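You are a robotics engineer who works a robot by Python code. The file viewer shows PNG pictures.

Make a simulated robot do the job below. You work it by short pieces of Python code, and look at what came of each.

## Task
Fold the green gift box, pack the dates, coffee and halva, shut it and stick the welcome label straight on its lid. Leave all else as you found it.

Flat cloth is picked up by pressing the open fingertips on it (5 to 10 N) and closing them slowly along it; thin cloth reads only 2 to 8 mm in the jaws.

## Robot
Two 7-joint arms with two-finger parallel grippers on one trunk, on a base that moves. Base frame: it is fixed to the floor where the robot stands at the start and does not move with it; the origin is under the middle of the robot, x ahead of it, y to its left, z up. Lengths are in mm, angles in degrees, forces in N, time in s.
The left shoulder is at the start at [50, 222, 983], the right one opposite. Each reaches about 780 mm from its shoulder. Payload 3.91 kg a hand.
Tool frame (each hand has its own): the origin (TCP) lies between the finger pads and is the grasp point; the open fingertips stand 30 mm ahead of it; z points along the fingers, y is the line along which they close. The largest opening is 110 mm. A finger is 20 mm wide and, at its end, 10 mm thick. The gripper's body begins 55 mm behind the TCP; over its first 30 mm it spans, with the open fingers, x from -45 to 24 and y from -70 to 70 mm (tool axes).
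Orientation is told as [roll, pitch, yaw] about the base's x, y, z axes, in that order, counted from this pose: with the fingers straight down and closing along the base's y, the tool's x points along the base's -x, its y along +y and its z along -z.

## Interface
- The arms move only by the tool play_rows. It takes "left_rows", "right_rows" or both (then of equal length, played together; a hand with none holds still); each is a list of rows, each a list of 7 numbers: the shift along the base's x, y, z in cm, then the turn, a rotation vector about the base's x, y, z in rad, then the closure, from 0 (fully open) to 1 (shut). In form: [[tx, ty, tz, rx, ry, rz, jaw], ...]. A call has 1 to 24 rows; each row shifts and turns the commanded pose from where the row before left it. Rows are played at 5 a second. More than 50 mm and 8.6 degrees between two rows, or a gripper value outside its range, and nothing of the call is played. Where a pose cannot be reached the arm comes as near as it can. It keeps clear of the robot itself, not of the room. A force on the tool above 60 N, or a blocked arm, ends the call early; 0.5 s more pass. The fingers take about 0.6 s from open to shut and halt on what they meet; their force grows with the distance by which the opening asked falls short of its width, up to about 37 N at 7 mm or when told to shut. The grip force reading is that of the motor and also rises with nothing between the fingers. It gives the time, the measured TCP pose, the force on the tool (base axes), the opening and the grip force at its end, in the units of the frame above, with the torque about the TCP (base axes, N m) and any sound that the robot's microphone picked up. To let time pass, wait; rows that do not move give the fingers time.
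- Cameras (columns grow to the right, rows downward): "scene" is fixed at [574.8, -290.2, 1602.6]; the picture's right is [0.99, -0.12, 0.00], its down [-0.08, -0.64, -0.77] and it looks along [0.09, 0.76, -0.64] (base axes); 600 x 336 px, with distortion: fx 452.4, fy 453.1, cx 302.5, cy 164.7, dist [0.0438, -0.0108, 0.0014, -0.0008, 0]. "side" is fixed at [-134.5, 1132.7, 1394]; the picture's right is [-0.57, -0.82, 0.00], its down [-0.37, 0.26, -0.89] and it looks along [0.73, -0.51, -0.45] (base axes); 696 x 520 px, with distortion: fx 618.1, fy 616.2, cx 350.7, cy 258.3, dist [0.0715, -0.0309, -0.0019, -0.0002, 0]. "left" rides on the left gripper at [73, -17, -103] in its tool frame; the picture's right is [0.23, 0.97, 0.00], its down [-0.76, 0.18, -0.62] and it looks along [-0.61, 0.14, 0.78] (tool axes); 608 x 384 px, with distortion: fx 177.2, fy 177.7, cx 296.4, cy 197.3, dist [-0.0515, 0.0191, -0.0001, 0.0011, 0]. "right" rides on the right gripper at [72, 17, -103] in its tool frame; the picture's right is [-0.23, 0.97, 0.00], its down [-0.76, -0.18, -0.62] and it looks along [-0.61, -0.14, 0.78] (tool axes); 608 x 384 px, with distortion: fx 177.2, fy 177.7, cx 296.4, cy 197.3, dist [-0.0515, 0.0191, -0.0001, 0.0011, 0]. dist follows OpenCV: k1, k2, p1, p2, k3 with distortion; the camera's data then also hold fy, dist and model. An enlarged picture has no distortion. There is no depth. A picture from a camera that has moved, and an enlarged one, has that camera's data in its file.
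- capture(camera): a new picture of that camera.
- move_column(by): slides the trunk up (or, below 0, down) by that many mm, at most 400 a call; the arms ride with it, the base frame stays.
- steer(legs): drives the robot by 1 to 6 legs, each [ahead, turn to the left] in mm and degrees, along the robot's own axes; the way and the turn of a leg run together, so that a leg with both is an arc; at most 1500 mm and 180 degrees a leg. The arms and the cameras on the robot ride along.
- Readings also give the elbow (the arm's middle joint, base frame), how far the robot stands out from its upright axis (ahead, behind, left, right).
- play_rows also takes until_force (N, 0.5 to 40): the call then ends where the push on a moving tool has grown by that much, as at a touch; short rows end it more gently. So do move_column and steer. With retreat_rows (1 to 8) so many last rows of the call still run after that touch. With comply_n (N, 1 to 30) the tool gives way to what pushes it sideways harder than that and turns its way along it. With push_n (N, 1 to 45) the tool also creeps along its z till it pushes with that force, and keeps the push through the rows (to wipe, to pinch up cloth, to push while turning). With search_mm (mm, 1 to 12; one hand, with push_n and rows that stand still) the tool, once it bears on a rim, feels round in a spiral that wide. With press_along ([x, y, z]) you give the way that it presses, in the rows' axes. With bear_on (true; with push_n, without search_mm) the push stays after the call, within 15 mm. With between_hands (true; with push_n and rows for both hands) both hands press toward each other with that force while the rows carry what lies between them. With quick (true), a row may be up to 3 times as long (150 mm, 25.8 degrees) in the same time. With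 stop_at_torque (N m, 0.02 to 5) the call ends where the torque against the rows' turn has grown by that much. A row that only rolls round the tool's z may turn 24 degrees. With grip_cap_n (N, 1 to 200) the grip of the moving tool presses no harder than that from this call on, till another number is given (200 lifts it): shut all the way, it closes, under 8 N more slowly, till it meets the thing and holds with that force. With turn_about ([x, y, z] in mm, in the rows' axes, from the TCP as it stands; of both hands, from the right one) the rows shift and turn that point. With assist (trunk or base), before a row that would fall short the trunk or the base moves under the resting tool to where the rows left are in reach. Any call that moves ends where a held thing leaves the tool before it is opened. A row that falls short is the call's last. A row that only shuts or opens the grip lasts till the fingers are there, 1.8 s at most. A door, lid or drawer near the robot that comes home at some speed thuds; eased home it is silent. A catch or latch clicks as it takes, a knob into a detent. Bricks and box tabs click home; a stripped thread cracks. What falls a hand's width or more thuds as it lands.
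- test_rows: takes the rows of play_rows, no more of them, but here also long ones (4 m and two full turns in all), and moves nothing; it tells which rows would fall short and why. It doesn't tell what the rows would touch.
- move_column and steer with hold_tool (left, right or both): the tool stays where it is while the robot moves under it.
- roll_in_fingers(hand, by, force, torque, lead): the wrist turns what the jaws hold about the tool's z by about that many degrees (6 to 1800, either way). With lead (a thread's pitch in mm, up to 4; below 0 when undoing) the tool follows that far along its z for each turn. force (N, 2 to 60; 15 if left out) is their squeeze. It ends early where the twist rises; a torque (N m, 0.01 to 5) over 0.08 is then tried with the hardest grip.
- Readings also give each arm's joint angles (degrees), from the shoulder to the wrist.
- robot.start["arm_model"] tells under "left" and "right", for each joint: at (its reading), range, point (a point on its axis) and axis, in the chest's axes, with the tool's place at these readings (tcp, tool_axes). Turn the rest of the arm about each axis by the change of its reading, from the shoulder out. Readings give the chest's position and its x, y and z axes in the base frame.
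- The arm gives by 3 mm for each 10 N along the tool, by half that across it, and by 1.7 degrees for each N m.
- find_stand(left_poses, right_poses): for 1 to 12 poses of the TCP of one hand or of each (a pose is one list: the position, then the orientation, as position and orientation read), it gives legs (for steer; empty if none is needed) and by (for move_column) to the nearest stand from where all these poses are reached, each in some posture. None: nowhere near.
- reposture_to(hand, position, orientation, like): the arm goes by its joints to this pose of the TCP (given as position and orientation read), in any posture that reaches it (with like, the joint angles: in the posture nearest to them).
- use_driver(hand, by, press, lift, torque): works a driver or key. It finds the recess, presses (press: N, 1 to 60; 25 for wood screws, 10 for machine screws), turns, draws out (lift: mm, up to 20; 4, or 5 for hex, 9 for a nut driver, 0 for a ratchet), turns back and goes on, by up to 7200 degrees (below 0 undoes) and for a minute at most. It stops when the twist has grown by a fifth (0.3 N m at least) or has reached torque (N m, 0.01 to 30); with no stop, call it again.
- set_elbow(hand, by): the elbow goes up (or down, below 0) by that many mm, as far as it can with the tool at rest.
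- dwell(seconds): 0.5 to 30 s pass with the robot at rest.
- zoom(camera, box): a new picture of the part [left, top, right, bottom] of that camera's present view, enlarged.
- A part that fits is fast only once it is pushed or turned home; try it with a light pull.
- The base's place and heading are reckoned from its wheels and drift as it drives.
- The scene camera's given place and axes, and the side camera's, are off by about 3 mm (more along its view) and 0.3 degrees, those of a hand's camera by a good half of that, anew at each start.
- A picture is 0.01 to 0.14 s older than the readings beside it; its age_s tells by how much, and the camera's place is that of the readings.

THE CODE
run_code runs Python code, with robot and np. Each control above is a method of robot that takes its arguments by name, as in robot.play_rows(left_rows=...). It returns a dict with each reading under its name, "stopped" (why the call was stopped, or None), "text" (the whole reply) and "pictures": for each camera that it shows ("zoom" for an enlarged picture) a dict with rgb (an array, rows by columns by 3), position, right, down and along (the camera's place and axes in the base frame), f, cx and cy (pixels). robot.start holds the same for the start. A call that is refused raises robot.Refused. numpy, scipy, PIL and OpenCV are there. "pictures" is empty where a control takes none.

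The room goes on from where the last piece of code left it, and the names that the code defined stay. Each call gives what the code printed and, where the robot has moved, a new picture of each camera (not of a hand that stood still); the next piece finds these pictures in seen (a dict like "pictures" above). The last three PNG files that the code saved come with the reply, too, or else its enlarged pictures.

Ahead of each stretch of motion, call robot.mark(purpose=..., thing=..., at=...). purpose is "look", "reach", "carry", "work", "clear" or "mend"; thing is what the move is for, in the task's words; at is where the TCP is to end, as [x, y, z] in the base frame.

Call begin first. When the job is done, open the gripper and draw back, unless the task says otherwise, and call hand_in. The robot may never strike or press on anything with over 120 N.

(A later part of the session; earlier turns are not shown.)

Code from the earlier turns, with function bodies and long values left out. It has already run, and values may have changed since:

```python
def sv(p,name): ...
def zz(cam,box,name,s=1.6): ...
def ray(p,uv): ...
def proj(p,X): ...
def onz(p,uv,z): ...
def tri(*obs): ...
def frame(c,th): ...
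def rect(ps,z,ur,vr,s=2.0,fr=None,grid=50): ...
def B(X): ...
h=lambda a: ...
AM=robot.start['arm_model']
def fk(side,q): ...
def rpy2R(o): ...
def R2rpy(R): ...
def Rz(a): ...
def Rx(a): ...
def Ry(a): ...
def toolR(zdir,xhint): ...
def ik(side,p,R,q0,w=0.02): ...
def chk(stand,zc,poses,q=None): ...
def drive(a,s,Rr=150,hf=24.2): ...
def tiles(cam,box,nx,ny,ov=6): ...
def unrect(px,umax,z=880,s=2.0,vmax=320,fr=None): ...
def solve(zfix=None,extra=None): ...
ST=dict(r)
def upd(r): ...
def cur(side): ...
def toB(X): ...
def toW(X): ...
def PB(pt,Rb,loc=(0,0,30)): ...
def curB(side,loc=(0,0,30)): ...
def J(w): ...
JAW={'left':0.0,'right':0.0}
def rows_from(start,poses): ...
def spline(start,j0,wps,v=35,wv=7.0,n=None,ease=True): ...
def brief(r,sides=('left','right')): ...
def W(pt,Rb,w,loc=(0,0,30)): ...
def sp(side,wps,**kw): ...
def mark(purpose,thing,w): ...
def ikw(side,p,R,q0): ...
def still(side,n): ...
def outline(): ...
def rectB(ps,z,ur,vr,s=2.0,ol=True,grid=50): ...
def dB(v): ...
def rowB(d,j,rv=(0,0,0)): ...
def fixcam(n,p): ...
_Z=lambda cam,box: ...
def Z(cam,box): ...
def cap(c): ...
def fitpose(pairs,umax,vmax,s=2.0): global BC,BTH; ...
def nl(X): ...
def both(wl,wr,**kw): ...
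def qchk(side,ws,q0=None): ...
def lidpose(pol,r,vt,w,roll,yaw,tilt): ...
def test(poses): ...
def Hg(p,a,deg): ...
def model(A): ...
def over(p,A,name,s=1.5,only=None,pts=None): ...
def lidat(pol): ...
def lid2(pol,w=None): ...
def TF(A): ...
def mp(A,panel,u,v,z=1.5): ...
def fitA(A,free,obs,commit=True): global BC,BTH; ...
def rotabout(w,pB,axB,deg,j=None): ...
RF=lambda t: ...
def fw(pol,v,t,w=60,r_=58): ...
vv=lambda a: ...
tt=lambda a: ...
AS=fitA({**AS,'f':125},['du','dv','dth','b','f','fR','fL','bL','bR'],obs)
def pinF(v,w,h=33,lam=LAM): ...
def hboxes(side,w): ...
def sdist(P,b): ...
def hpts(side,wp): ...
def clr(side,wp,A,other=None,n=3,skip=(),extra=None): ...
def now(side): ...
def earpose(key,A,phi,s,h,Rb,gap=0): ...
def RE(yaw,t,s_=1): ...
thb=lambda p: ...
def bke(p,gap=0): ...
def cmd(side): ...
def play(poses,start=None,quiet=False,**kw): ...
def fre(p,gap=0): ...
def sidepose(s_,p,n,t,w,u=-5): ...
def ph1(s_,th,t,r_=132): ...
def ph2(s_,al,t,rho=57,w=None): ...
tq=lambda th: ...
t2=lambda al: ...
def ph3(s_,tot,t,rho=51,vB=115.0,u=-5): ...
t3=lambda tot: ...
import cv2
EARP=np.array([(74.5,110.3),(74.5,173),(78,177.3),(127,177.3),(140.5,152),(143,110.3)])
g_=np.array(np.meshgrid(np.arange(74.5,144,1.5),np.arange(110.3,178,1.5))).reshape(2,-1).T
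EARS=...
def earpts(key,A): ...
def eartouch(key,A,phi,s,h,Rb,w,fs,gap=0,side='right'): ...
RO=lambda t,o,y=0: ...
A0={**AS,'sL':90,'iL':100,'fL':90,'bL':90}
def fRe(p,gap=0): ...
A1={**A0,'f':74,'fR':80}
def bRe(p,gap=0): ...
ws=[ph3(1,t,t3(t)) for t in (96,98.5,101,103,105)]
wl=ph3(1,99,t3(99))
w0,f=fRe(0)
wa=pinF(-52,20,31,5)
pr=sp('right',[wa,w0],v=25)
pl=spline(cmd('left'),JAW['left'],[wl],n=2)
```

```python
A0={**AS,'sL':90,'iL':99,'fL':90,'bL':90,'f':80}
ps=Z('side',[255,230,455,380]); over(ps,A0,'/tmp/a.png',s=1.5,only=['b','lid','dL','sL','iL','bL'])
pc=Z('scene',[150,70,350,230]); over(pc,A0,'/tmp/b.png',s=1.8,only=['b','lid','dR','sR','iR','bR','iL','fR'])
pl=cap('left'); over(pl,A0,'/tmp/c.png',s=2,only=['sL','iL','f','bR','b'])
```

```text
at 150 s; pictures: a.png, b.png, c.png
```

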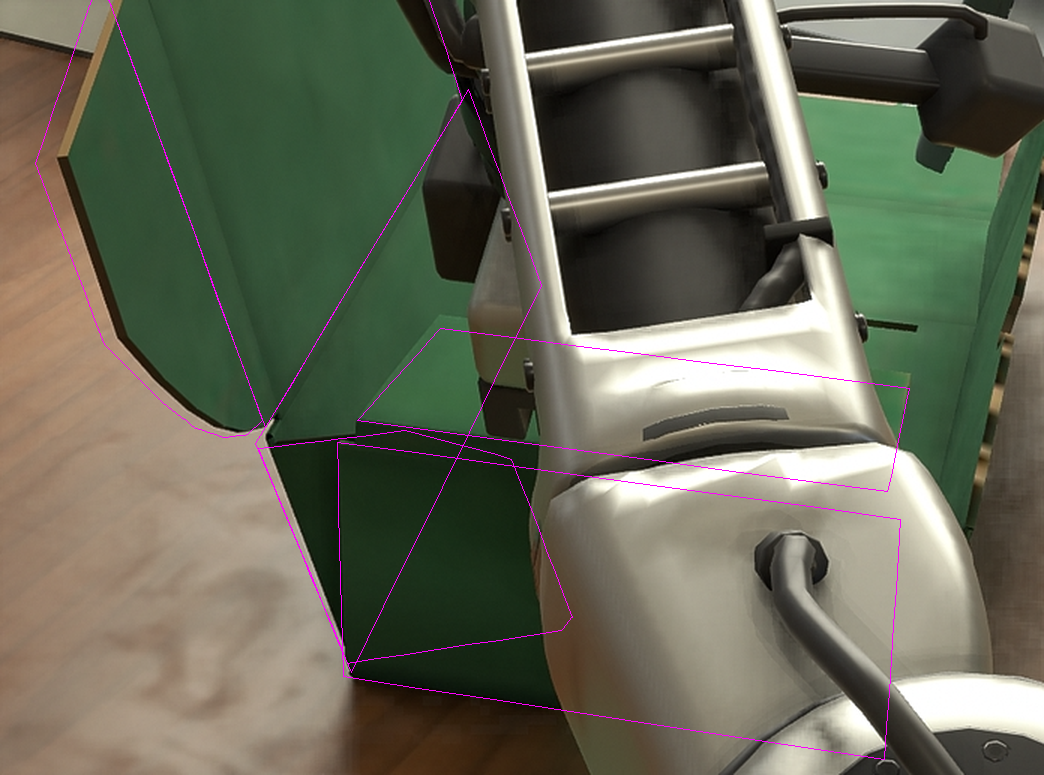

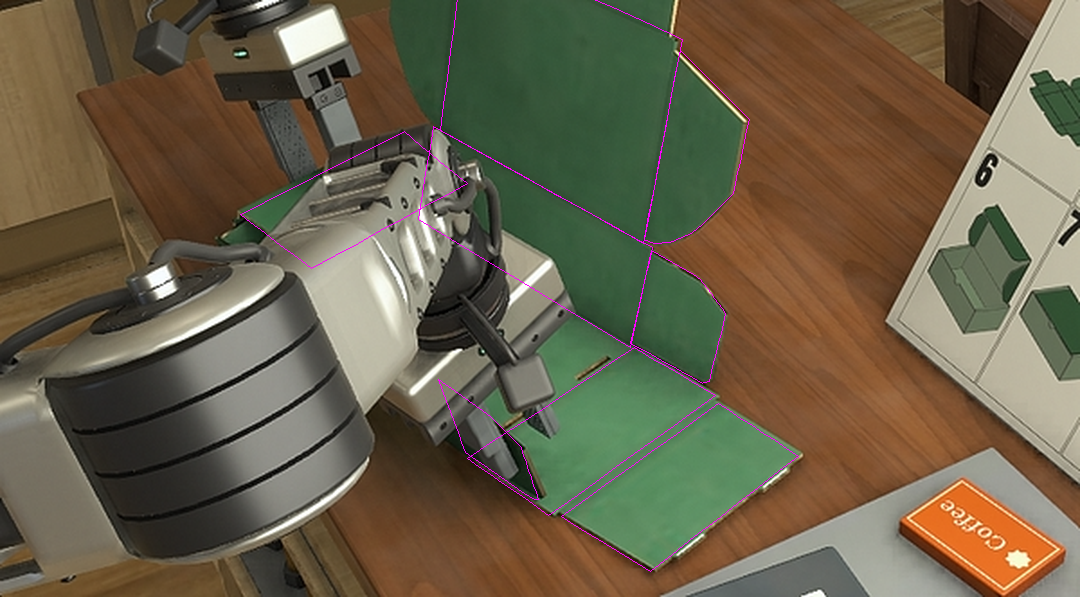

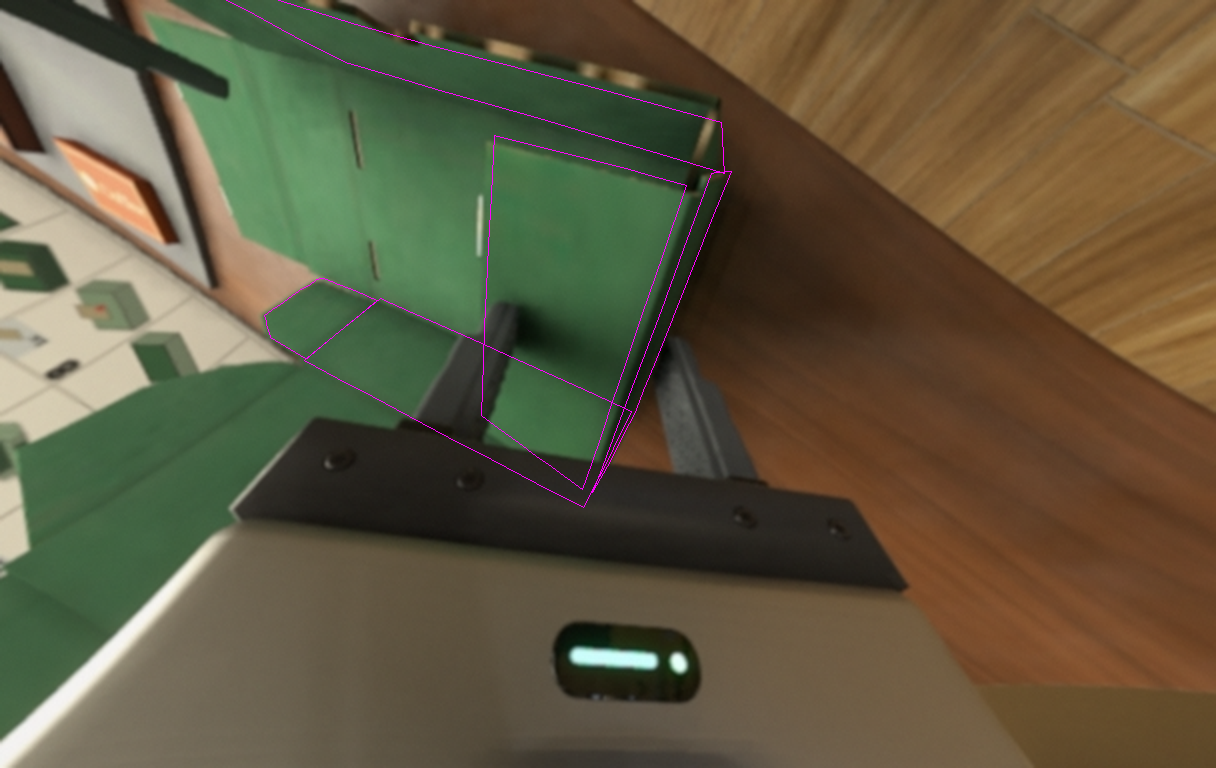

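```python
wl=ph3(1,103,t3(103))
ws=[fRe(p)[0] for p in (20,45,70,90,115,135)]
pr=sp('right',ws,v=16)
pl=spline(cmd('left'),JAW['left'],[wl],n=2)
print(len(pr))
mark('work','green gift box',ws[-1]); r=play({'left':pl,'right':[pr[0]]+pr})
A0={**AS,'sL':90,'iL':101,'fL':90,'bL':90,'f':75,'fR':135,'b':72}
pc=Z('scene',[150,70,350,230]); over(pc,A0,'/tmp/b.png',s=1.8,only=['b','lid','dR','sR','iR','bR','iL','fR'])
pl=cap('right'); over(pl,A0,'/tmp/c.png',s=2,only=['sR','iR','f','bR','fR'])
```

```text
9
left tipB [-5.4 86.8 60.2] zdir [  0. -38. -93.] F(B) [1.  1.5 5.8] T(B)*100 [-15.7   1.6   2. ] w 60.4 q [ 80.  40. -70.  99.  92. -83.  71.]
right tipB [-18.2 -84.9  42. ] zdir [ 18.  12. -98.] F(B) [-0.2 -0.9  0.4] T(B)*100 [-0.1  1.4  0. ] w 36.0 q [ 113.   25. -118.   90.  109.  -62.  -46.]
t: 152.1 | left joints allow a turn about the tool's z of: [240.0, -100.0] | right joints allow a turn about the tool's z of: [230.0, -130.0]
at 152 s; pictures: scene, right, side, b.png, c.png
```

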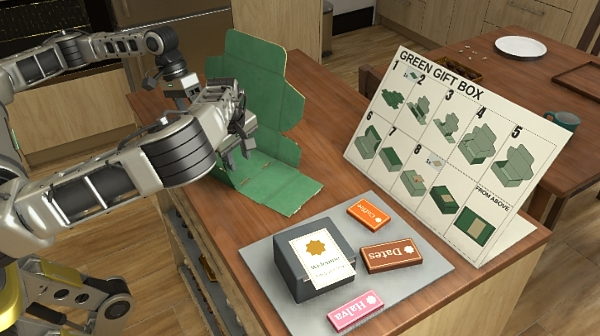

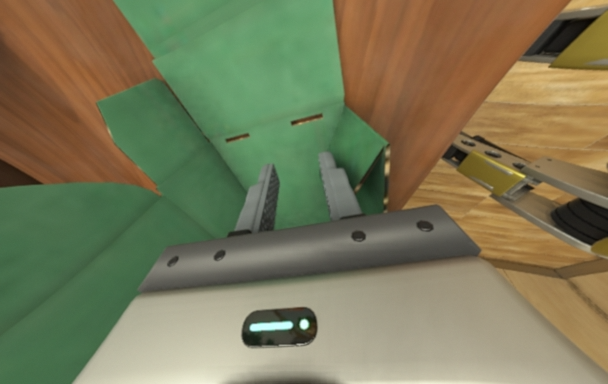

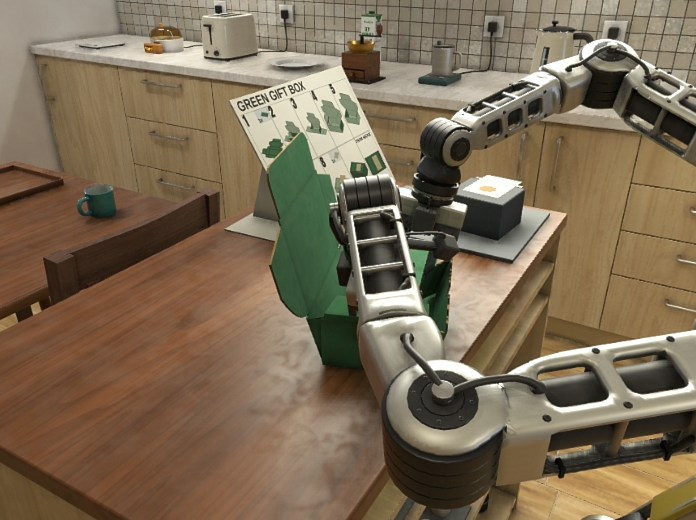

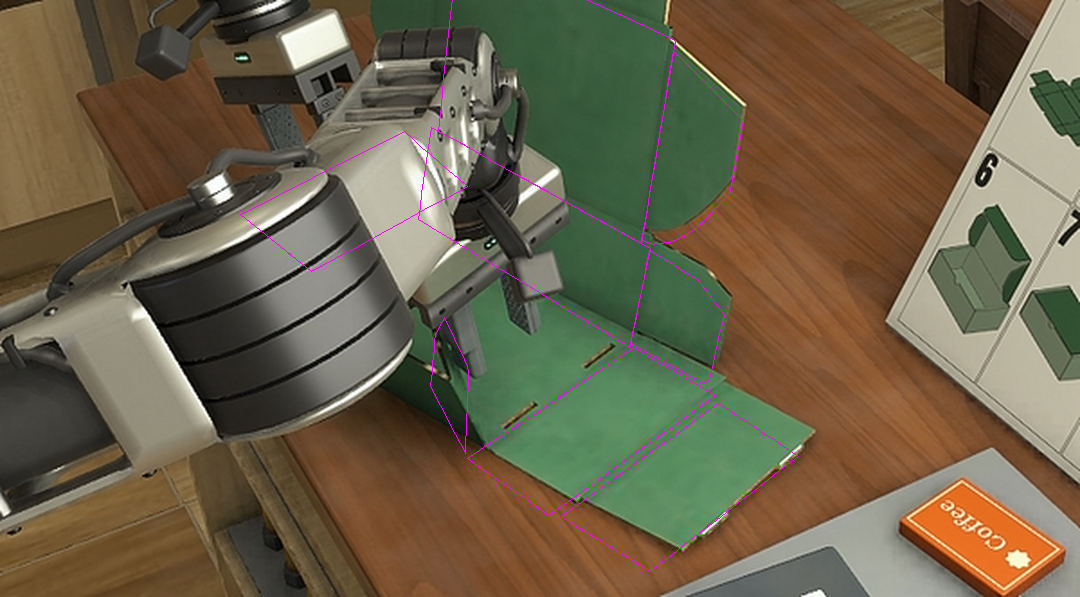

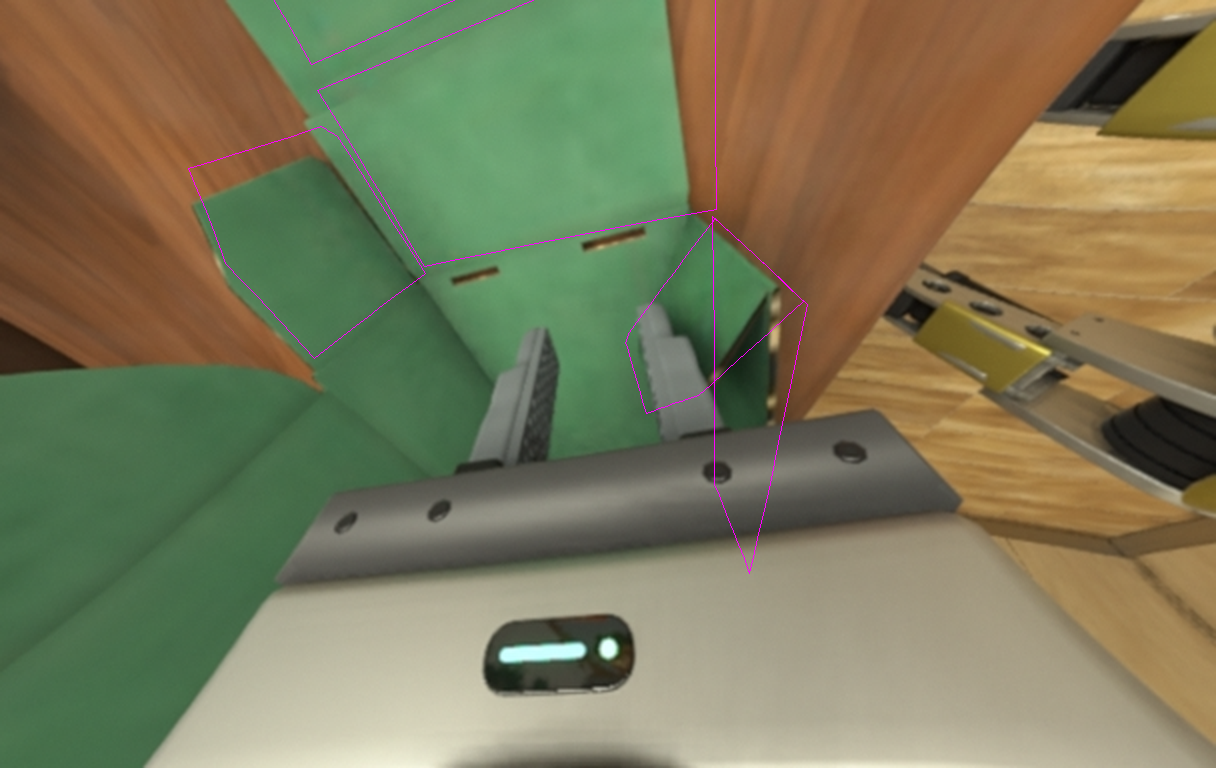

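```python
obs=[(pc,1.8,(815,432),'iR',(65.7,-264.3,3)),(pc,1.8,(683,549),'iR',(-65.7,-264.3,1.5)),(pc,1.8,(725,378),'sR',(73.2,-187,3)),(pc,1.8,(745,104),'dR',(255.2,-165.6,3)),(pc,1.8,(731,296),'bR',(127,-177.3,3)),(pl,2,(192,205),'bR',(127,-177.3,3)),(pl,2,(306,121),'sR',(73.2,-187,3)),(pl,2,(776,290),'f',(-144.7,-110.3,1.5))]
A0=fitA(A0,['du','dv','dth','b','f'],obs)
over(pc,A0,'/tmp/b.png',s=1.8,only=['b','lid','dR','sR','iR','bR','iL','fR'])
over(pl,A0,'/tmp/c.png',s=2,only=['sR','iR','f','bR','fR'])
pL=cap('left'); over(pL,A0,'/tmp/a.png',s=2,only=['sL','iL','f','bR','b'])
print(curB('left'),curB('right'))
```

```text
{'du': 2.1, 'dv': 0.9, 'dth': 4.5, 'b': 71.7, 'f': 72.9} res [0.8 2.6 0.5 0.7 1.5 1.1 3.2 0.8]
BC [489.6 622.8 880.5] 44.91931916805884 n,l [133.8  69.1]
(array([-0.7, 86.3, 60.2]), array([[-1. ,  0.1, -0. ],
       [ 0.1,  0.9, -0.4],
       [ 0. , -0.4, -0.9]])) (array([-27., -84.,  42.]), array([[-0.1, -1. ,  0.2],
       [-1. ,  0.1,  0.1],
       [-0.1, -0.2, -1. ]]))
at 152 s; pictures: b.png, c.png, a.png
```

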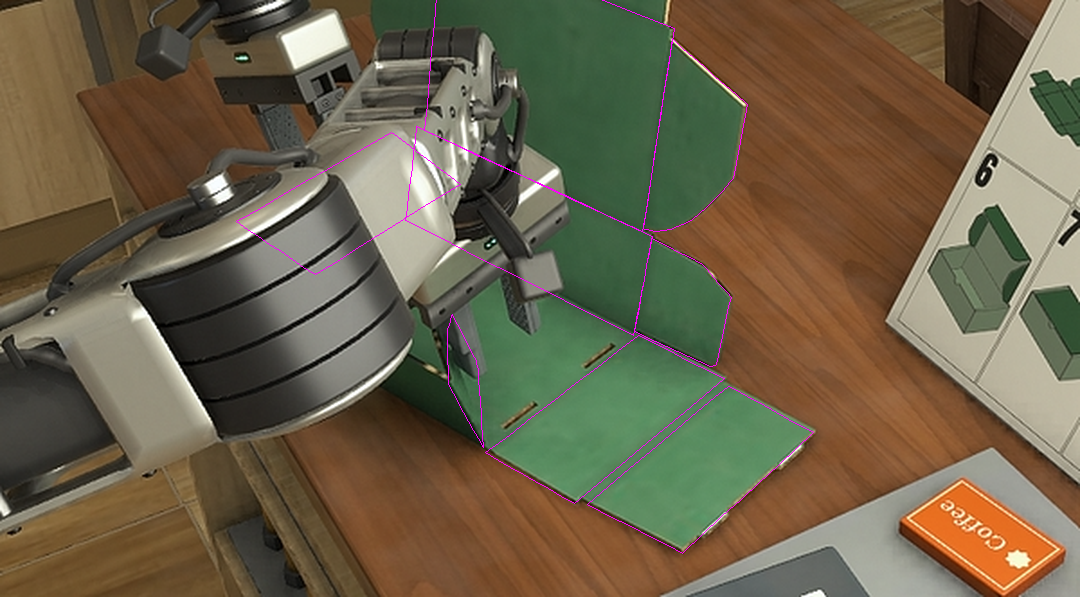

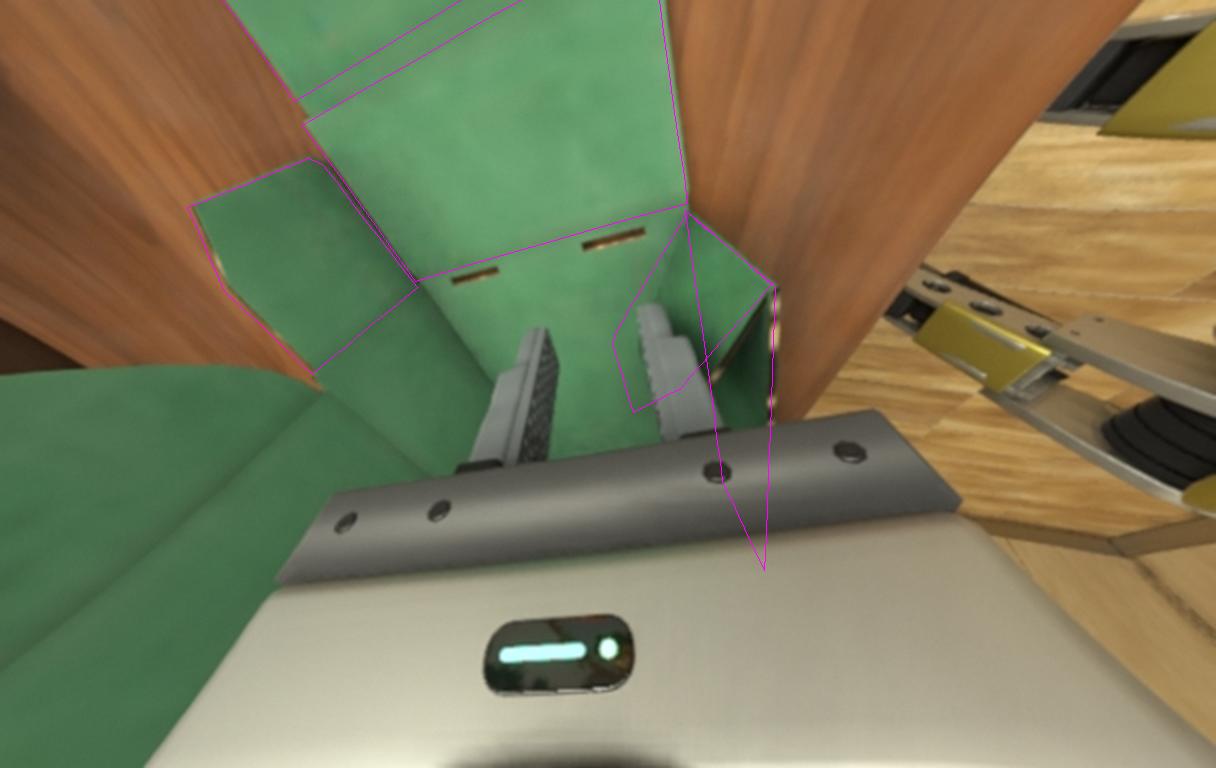

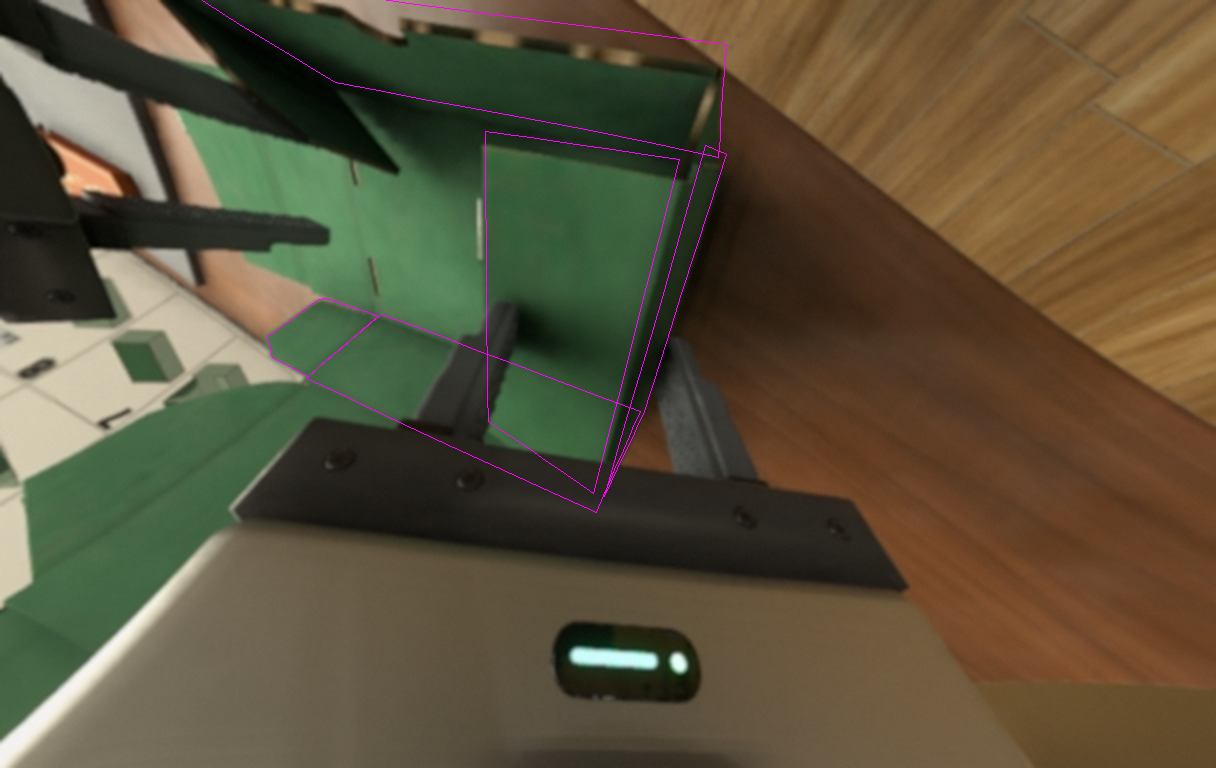

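```python
for k in('du','dv','dth'): A0.pop(k,None)
A1={**A0,'f':75,'fR':82}
def bRe(p,gap=0,up=0):
    w=eartouch('bR',A1,p,np.interp(p,[0,90,165],[54,47,46]),np.interp(p,[0,90,165],[44,33,30]),RO(np.interp(p,[0,90,165],[10,10,8]),np.interp(p,[0,60,165],[20,14,8])),np.interp(p,[0,40,80,165],[104,60,28,18]),-1,gap)
    return (w[0]-w[1][:,2]*up,w[1],w[2])
wend=fRe(165)[0]
wa=W((-28,-82,86),RO(10,8),36)
wb=bRe(-3.5,5,up=40); wc=bRe(-3.5,4)
pp=spline(wend[:2],wend[2],[wa,wb,wc],v=35)
for w in pp: print(toB(w[0]+w[1]@[0,0,30]).round(0),round(110*(1-w[2])),clr('right',w,A1,other=now('left'),n=3))
qchk('right',[wa,wb,wc])
```

```text
[-36. -72.  65.] 36 [(21.8, 'f', 'tip+'), (28.1, 'fR', 'tip+'), (56.5, 'base', 'tip+')]
[-29. -80.  85.] 36 [(23.8, 'fR', 'tip+'), (33.1, 'f', 'tip+'), (76.4, 'base', 'tip+')]
[-16. -97.  85.] 50 [(8.0, 'fR', 'tip+'), (39.0, 'f', 'tip+'), (74.4, 'base', 'tip+')]
[   9. -127.   81.] 67 [(-0.5, 'fR', 'tip+'), (45.4, 'dR', 'tip-'), (46.3, 'bR', 'tip-')]
[  33. -157.   74.] 84 [(19.6, 'dR', 'tip-'), (20.3, 'bR', 'tip-'), (24.0, 'fR', 'tip+')]
[  46. -172.   66.] 100 [(14.8, 'bR', 'tip-'), (19.0, 'dR', 'fing-'), (38.7, 'fR', 'tip+')]
[  49. -170.   50.] 104 [(4.5, 'bR', 'tip-'), (20.2, 'dR', 'mount-'), (32.9, 'sR', 'tip+')]
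[  53. -160.   26.] 104 [(3.4, 'bR', 'tip-'), (9.5, 'sR', 'tip+'), (9.9, 'dR', 'body')]
[ 114.   27. -111.   88.  112.  -69.  -52.] 0.0 elbowB [-305. -270.  336.]
[  99.   24. -102.   52.  121.  -76.  -83.] 0.0 elbowB [-279. -267.  270.]
[  95.   23. -101.   51.  118.  -73.  -83.] 0.0 elbowB [-272. -261.  250.]
at 152 s; pictures: none, as the robot has not moved
```

```python
ws=[fRe(p)[0] for p in (155,166)]
mark('work','green gift box',ws[-1]); r=play({'right':sp('right',ws,v=9)})
pl=cap('right'); over(pl,{**A0,'fR':166},'/tmp/c.png',s=2,only=['sR','iR','f','bR','fR'])
if np.linalg.norm(ST['right_contact_force'])<3:
    wa=W((-30,-80,88),RO(10,8),36); wa2=W((8,-126,97),RO(10,14),70)
    wb=bRe(-3.5,6,up=42); wc=bRe(-3.5,4)
    mark('reach','green gift box',wc); r=play({'right':sp('right',[wa,wa2,wb,wc],v=35)})
pc=Z('scene',[150,70,350,230]); over(pc,A1,'/tmp/b.png',s=1.8,only=['b','lid','dR','sR','iR','bR','iL','fR'])
```

```text
right tipB [-38.9 -68.5  38.8] zdir [ 14.  11. -98.] F(B) [-0.2 -0.8  0. ] T(B)*100 [-2.8 -1.4  2. ] w 36.0 q [ 114.   23. -118.   91.  112.  -63.  -49.]
t: 153.1 | right joints allow a turn about the tool's z of: [240.0, -120.0]
right tipB [  53.  -160.3   25.7] zdir [ 17.  33. -93.] F(B) [ 0.1  1.1 -0.3] T(B)*100 [-0.7 -0.7 -3. ] w 103.8 q [  98.   22. -108.   51.  123.  -70.  -83.]
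t: 155.2 | right joints allow a turn about the tool's z of: [270.0, -90.0]
at 155 s; pictures: scene, right, side, c.png, b.png
```

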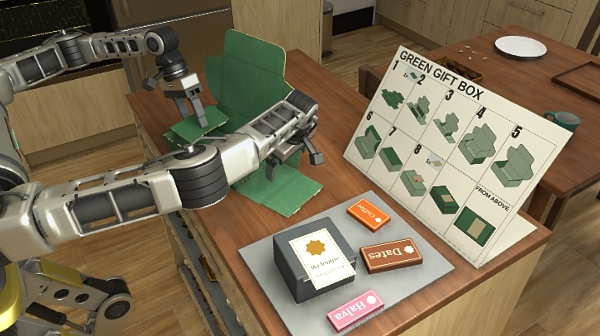

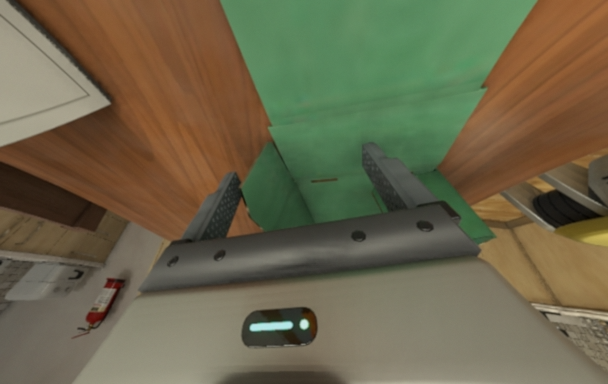

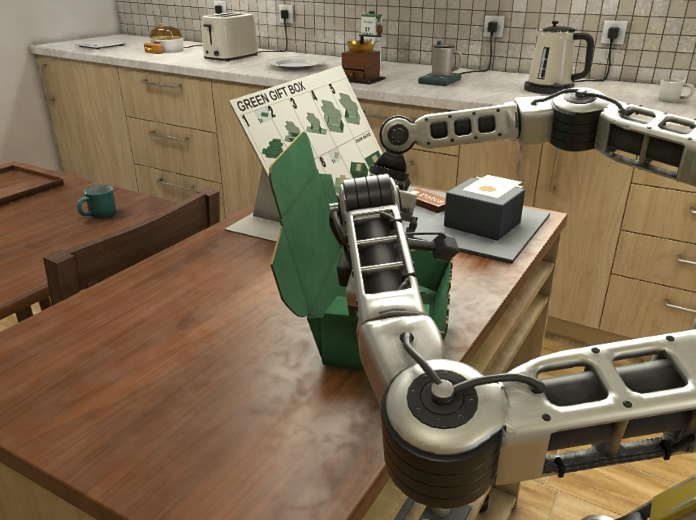

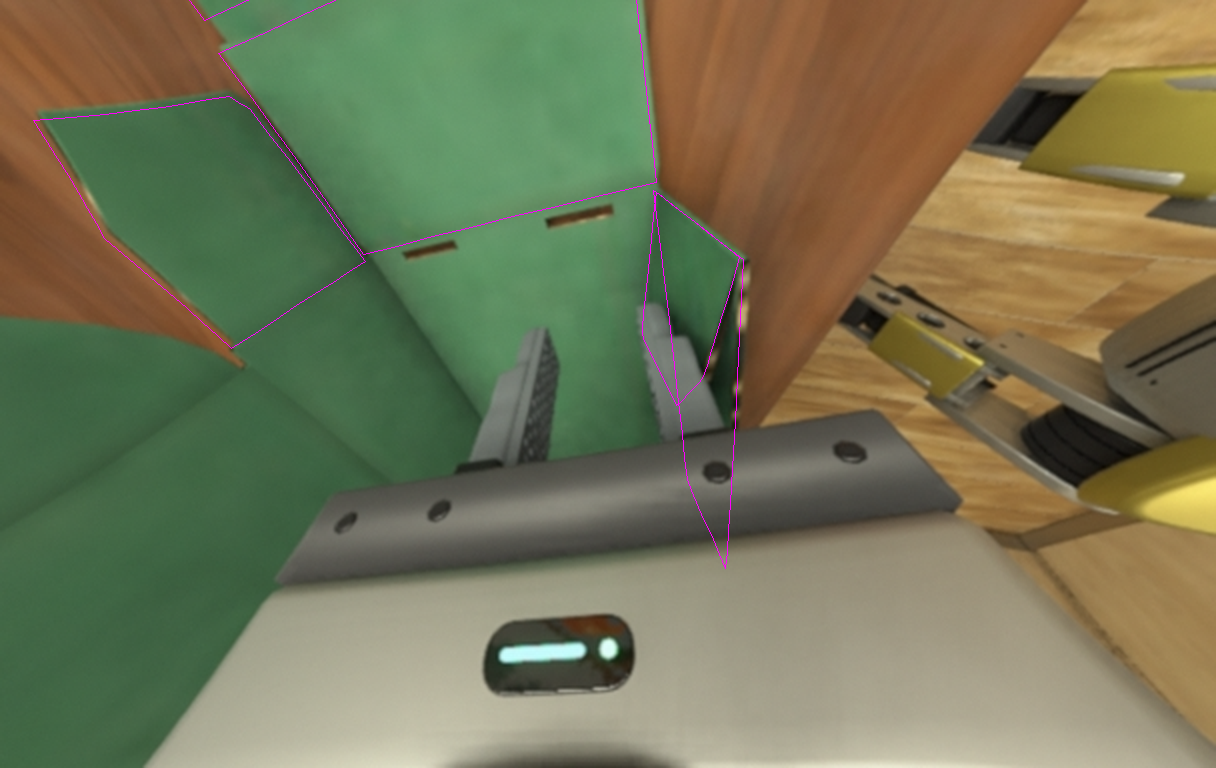

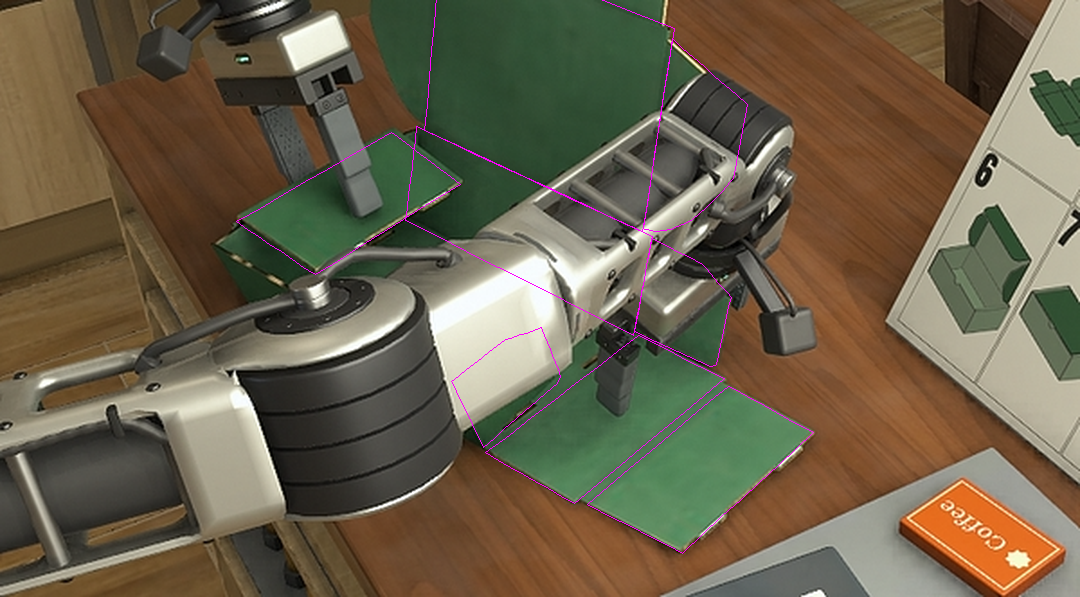

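```python
sh=lambda w,d:(w[0]+dB(d),w[1],w[2])
ws=[sh(bRe(p),(-min(6,p/6),0,0)) for p in (20,45,72)]
mark('work','green gift box',ws[-1]); r=play({'right':sp('right',ws,v=13)})
pl=cap('right'); over(pl,{**A1,'bR':72},'/tmp/c.png',s=2,only=['sR','iR','f','bR','fR','b'])
pc=Z('scene',[150,70,350,230]); over(pc,{**A1,'bR':72},'/tmp/b.png',s=1.8,only=['b','lid','dR','sR','iR','bR','iL','fR'])
brief(r,('left',))
```

```text
right tipB [  15.5 -137.7   44.6] zdir [ 18.  23. -96.] F(B) [-0.4 -1.3 -0.1] T(B)*100 [ 1.4  5.7 -4. ] w 34.4 q [ 106.   27. -112.   72.  118.  -66.  -69.]
t: 156.8 | right joints allow a turn about the tool's z of: [250.0, -100.0]
left tipB [-1.3 87.9 59.9] zdir [ -3. -37. -93.] F(B) [-1.6  1.4  2.4] T(B)*100 [-7.8  4.9 -5. ] w 60.5 q [ 80.  40. -70.  98.  92. -84.  71.]
t: 156.8 | right joints allow a turn about the tool's z of: [250.0, -100.0]
at 157 s; pictures: scene, right, side, c.png, b.png
```

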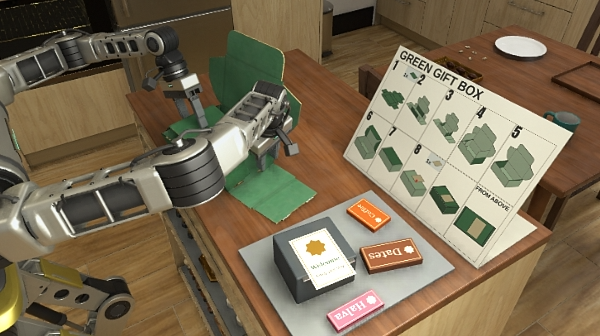

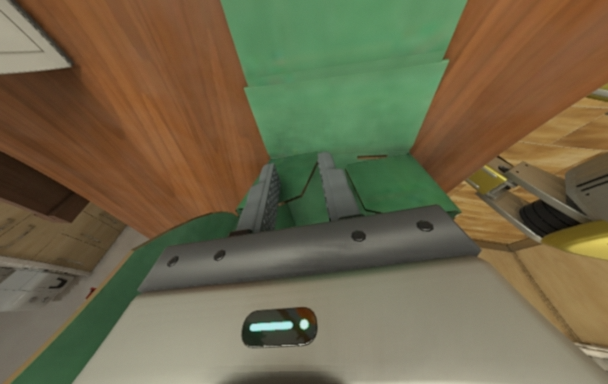

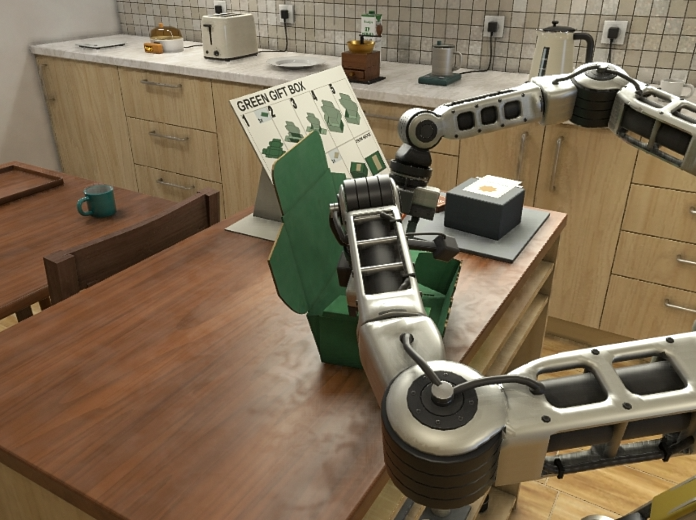

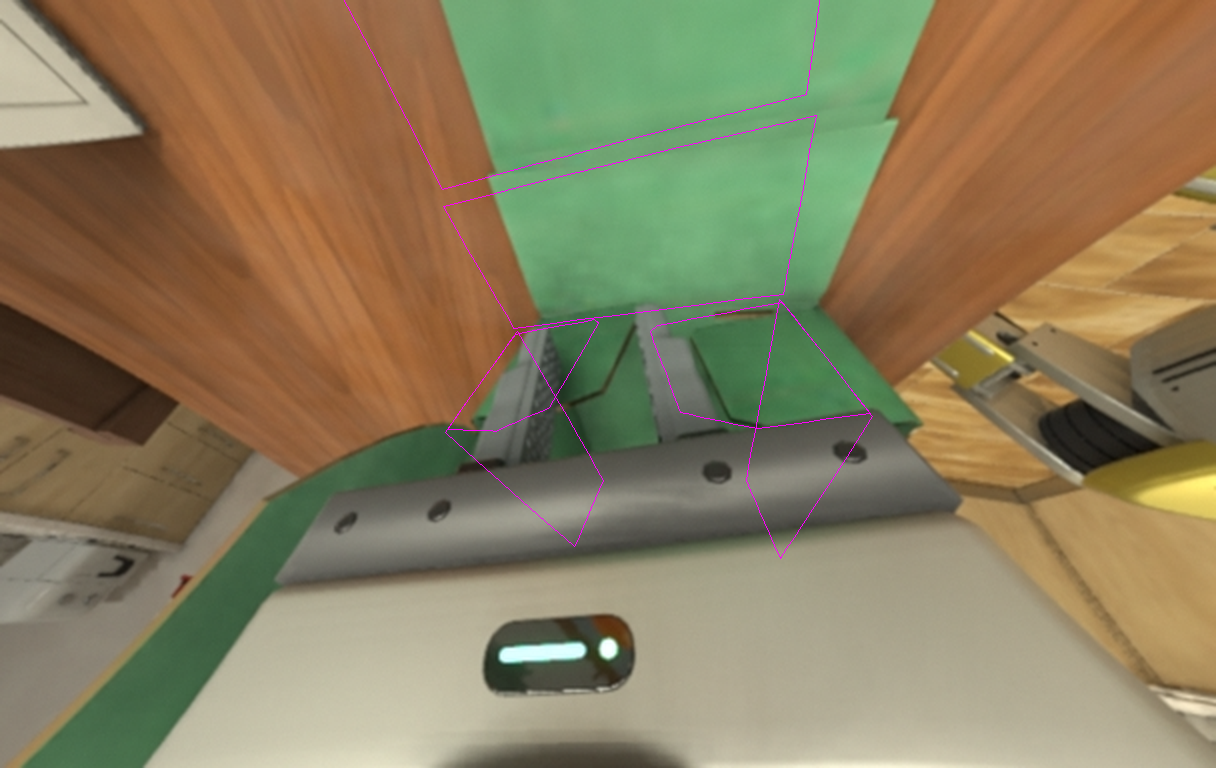

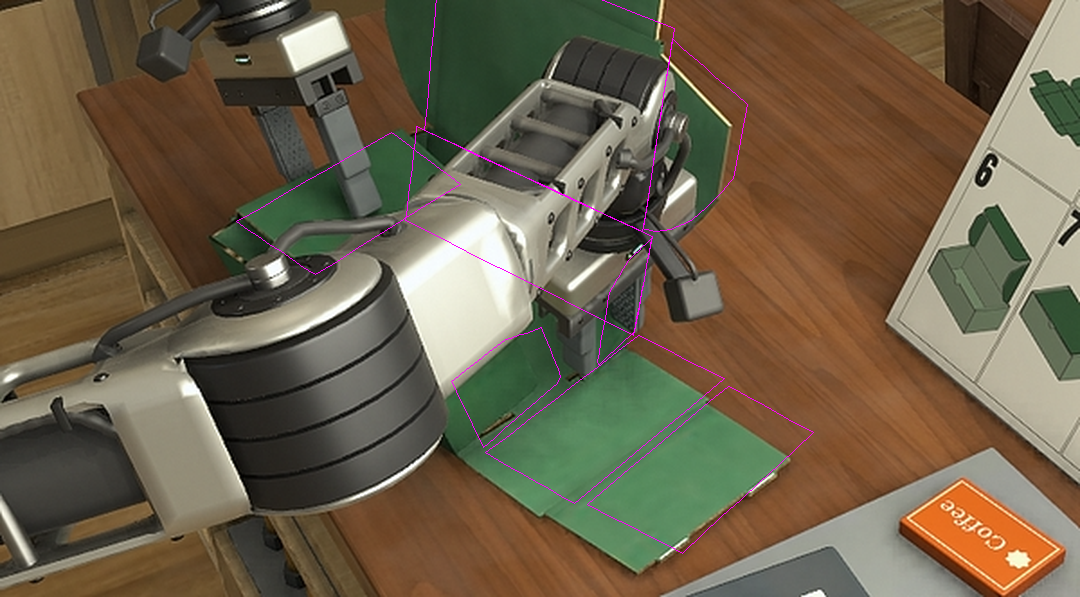

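```python
obs=[(pc,1.8,(790,461),'iR',(65.7,-264.3,3)),(pc,1.8,(641,572),'iR',(-65.7,-264.3,1.5)),(pc,1.8,(709,400),'sR',(73.2,-187,3)),(pc,1.8,(541,517),'sR',(-73.2,-187,1.5)),(pc,1.8,(729,121),'dR',(255.2,-165.6,3)),
(pl,2,(488,175),'sR',(73.2,-187,3)),(pl,2,(897,119),'sR',(-73.2,-187,3)),(pl,2,(918,424),'f',(-144.7,-110.3,1.5)),(pl,2,(730,420),'fR',(-127,-177.3,1.5)),(pl,2,(692,338),'fR',(-76,-177.3,1.5)),(pl,2,(604,392),'bR',(127,-177.3,1.5)),(pl,2,(634,326),'bR',(76,-177.3,1.5)),(pc,1.8,(210,236),'f',(-144.7,110.3,1.5))]
A1=fitA({**A1,'bR':70},['du','dv','dth','b','f','fR','bR'],obs)
over(pc,A1,'/tmp/b.png',s=1.8,only=['b','lid','dR','sR','iR','bR','iL','fR','f'])
over(pl,A1,'/tmp/c.png',s=2,only=['sR','iR','f','bR','fR'])
pL=cap('left'); over(pL,A1,'/tmp/a.png',s=2,only=['sL','iL','f','bR','b','fR'])
print(curB('left')[0],curB('right')[0])
```

```text
{'du': -4.8, 'dv': 0.1, 'dth': -5.6, 'b': 73.9, 'f': 73.1, 'fR': 84.4, 'bR': 74.4} res [0.9 3.4 0.7 1.7 3.9 3.9 2.4 1.3 1.  3.6 4.4 5.6 2.7]
BC [486.2 619.5 880.5] 39.31931916805884 n,l [129.3  67.4]
[-5.  87.7 59.9] [  33.7 -135.2   44.6]
at 157 s; pictures: b.png, c.png, a.png
```

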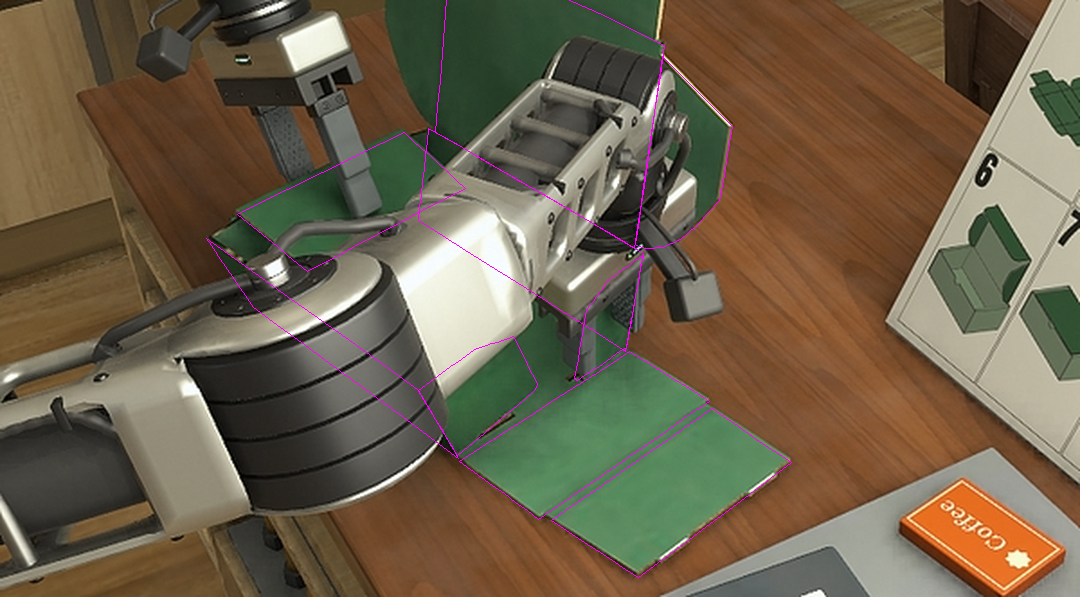

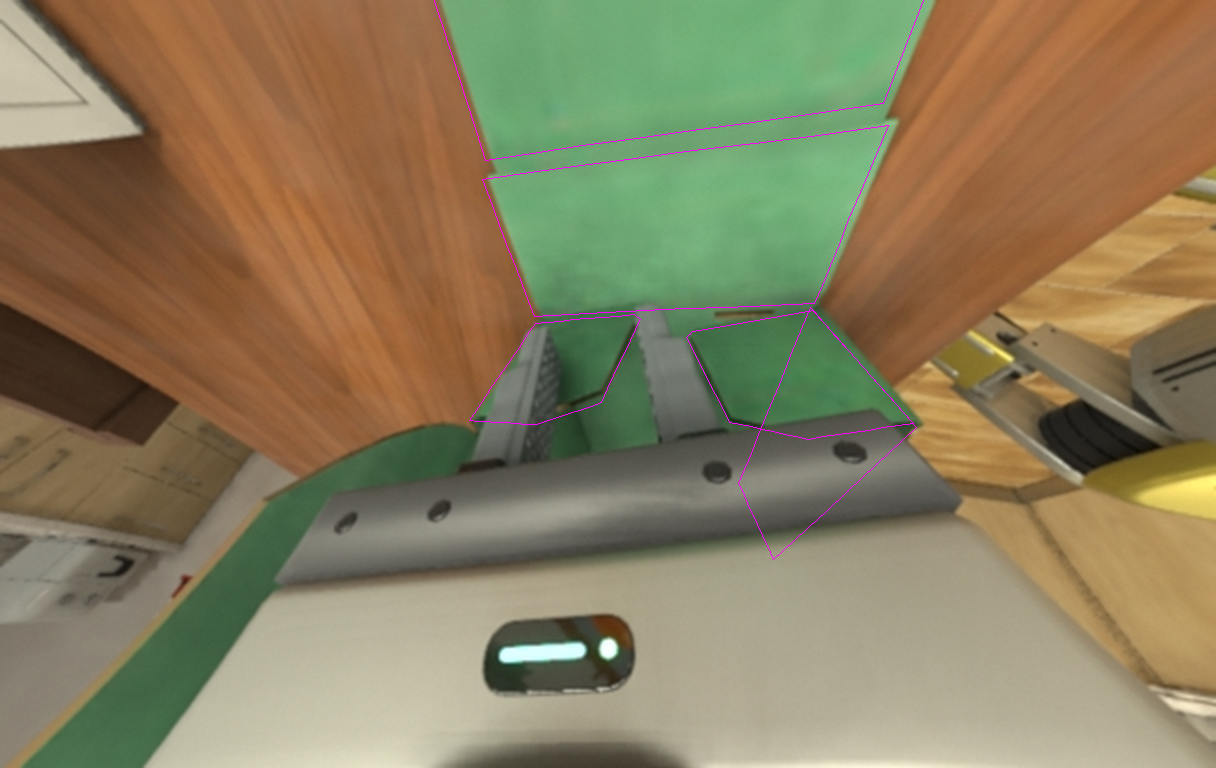

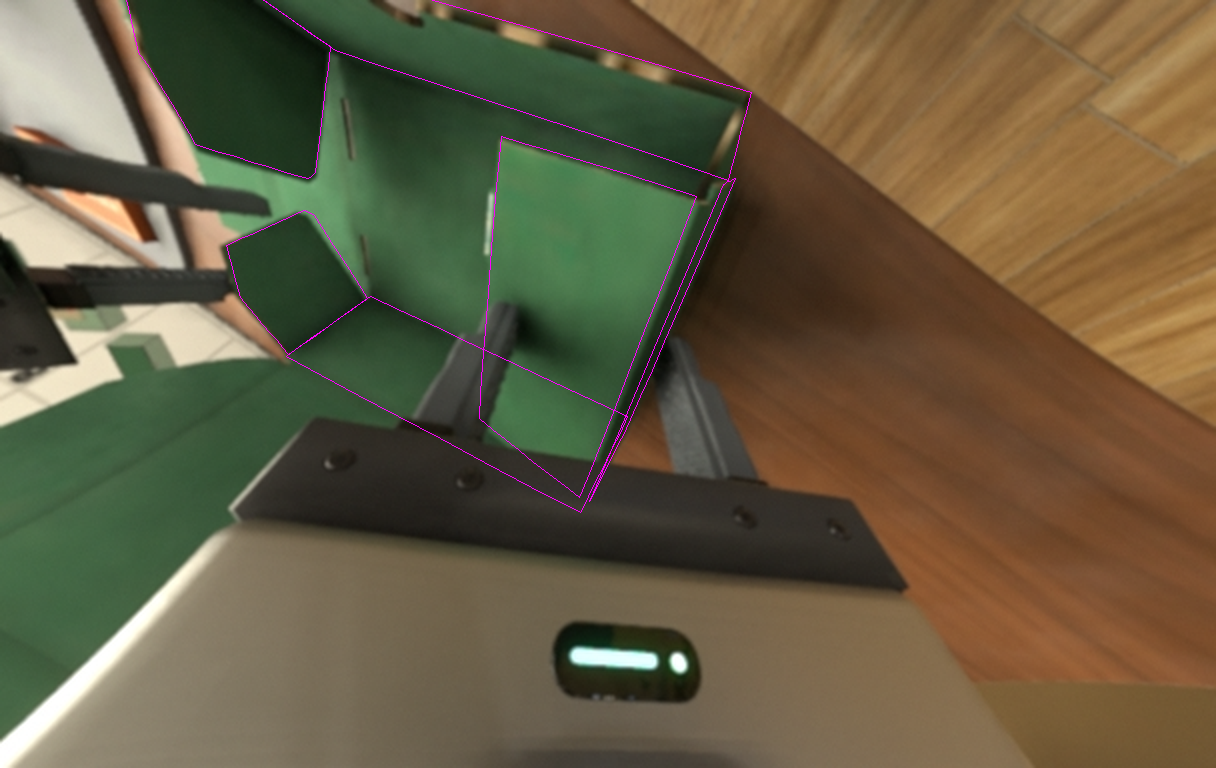

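```python
for k in('du','dv','dth'): A1.pop(k,None)
A1['b']=73
wl=ph3(1,107,t3(107))
ws=[bRe(p) for p in (92,115,140,155,166)]
for p,w in zip((92,115,140,155,166),ws): print(toB(w[0]+w[1]@[0,0,30]).round(1),clr('right',w,{**A1,'bR':p},other=wl,n=3))
pr=sp('right',ws,v=15); pl_=spline(cmd('left'),JAW['left'],[wl],n=2)
mark('work','green gift box',ws[-1]); r=play({'left':pl_,'right':pr})
pl=cap('right'); over(pl,{**A1,'bR':166},'/tmp/c.png',s=2,only=['sR','iR','f','bR','fR','b'])
pc=Z('scene',[150,70,350,230]); over(pc,{**A1,'bR':166},'/tmp/b.png',s=1.8,only=['b','lid','dR','sR','iR','bR','iL','fR'])
pL=cap('left'); over(pL,{**A1,'bR':166,'iL':105},'/tmp/a.png',s=2,only=['sL','iL','f','bR','b','fR'])
```

```text
[  18.  -119.2   43.7] [(-0.0, 'bR', 'tip-'), (6.5, 'fR', 'fing+'), (34.7, 'sR', 'tip+')]
[  19.2 -100.5   43.2] [(0.3, 'bR', 'tip-'), (8.4, 'fR', 'fing+'), (34.9, 'base', 'tip+')]
[ 29.1 -81.3  40. ] [(1.0, 'bR', 'tip-'), (25.8, 'dR', 'body'), (26.5, 'lid', 'body')]
[ 39.7 -72.   36.6] [(0.4, 'bR', 'tip-'), (14.1, 'dR', 'body'), (14.4, 'lid', 'body')]
[ 49.  -67.2  33.6] [(0.1, 'bR', 'tip-'), (4.1, 'dR', 'body'), (4.1, 'lid', 'body')]
left tipB [-4.2 88.  56.2] zdir [ -0. -37. -93.] F(B) [0.5 0.2 4.7] T(B)*100 [-14.4   1.4   1. ] w 60.2 q [ 80.  40. -70.  98.  91. -84.  70.]
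right tipB [ 47.4 -65.9  34.5] zdir [ 14.  14. -98.] F(B) [-0.6  0.8  0.6] T(B)*100 [1.1 3.  3. ] w 18.1 q [ 106.   13. -116.   66.  116.  -66.  -56.]
t: 159.6 | left joints allow a turn about the tool's z of: [240.0, -100.0] | right joints allow a turn about the tool's z of: [240.0, -120.0]
at 160 s; pictures: scene, right, side, c.png, b.png, a.png
```

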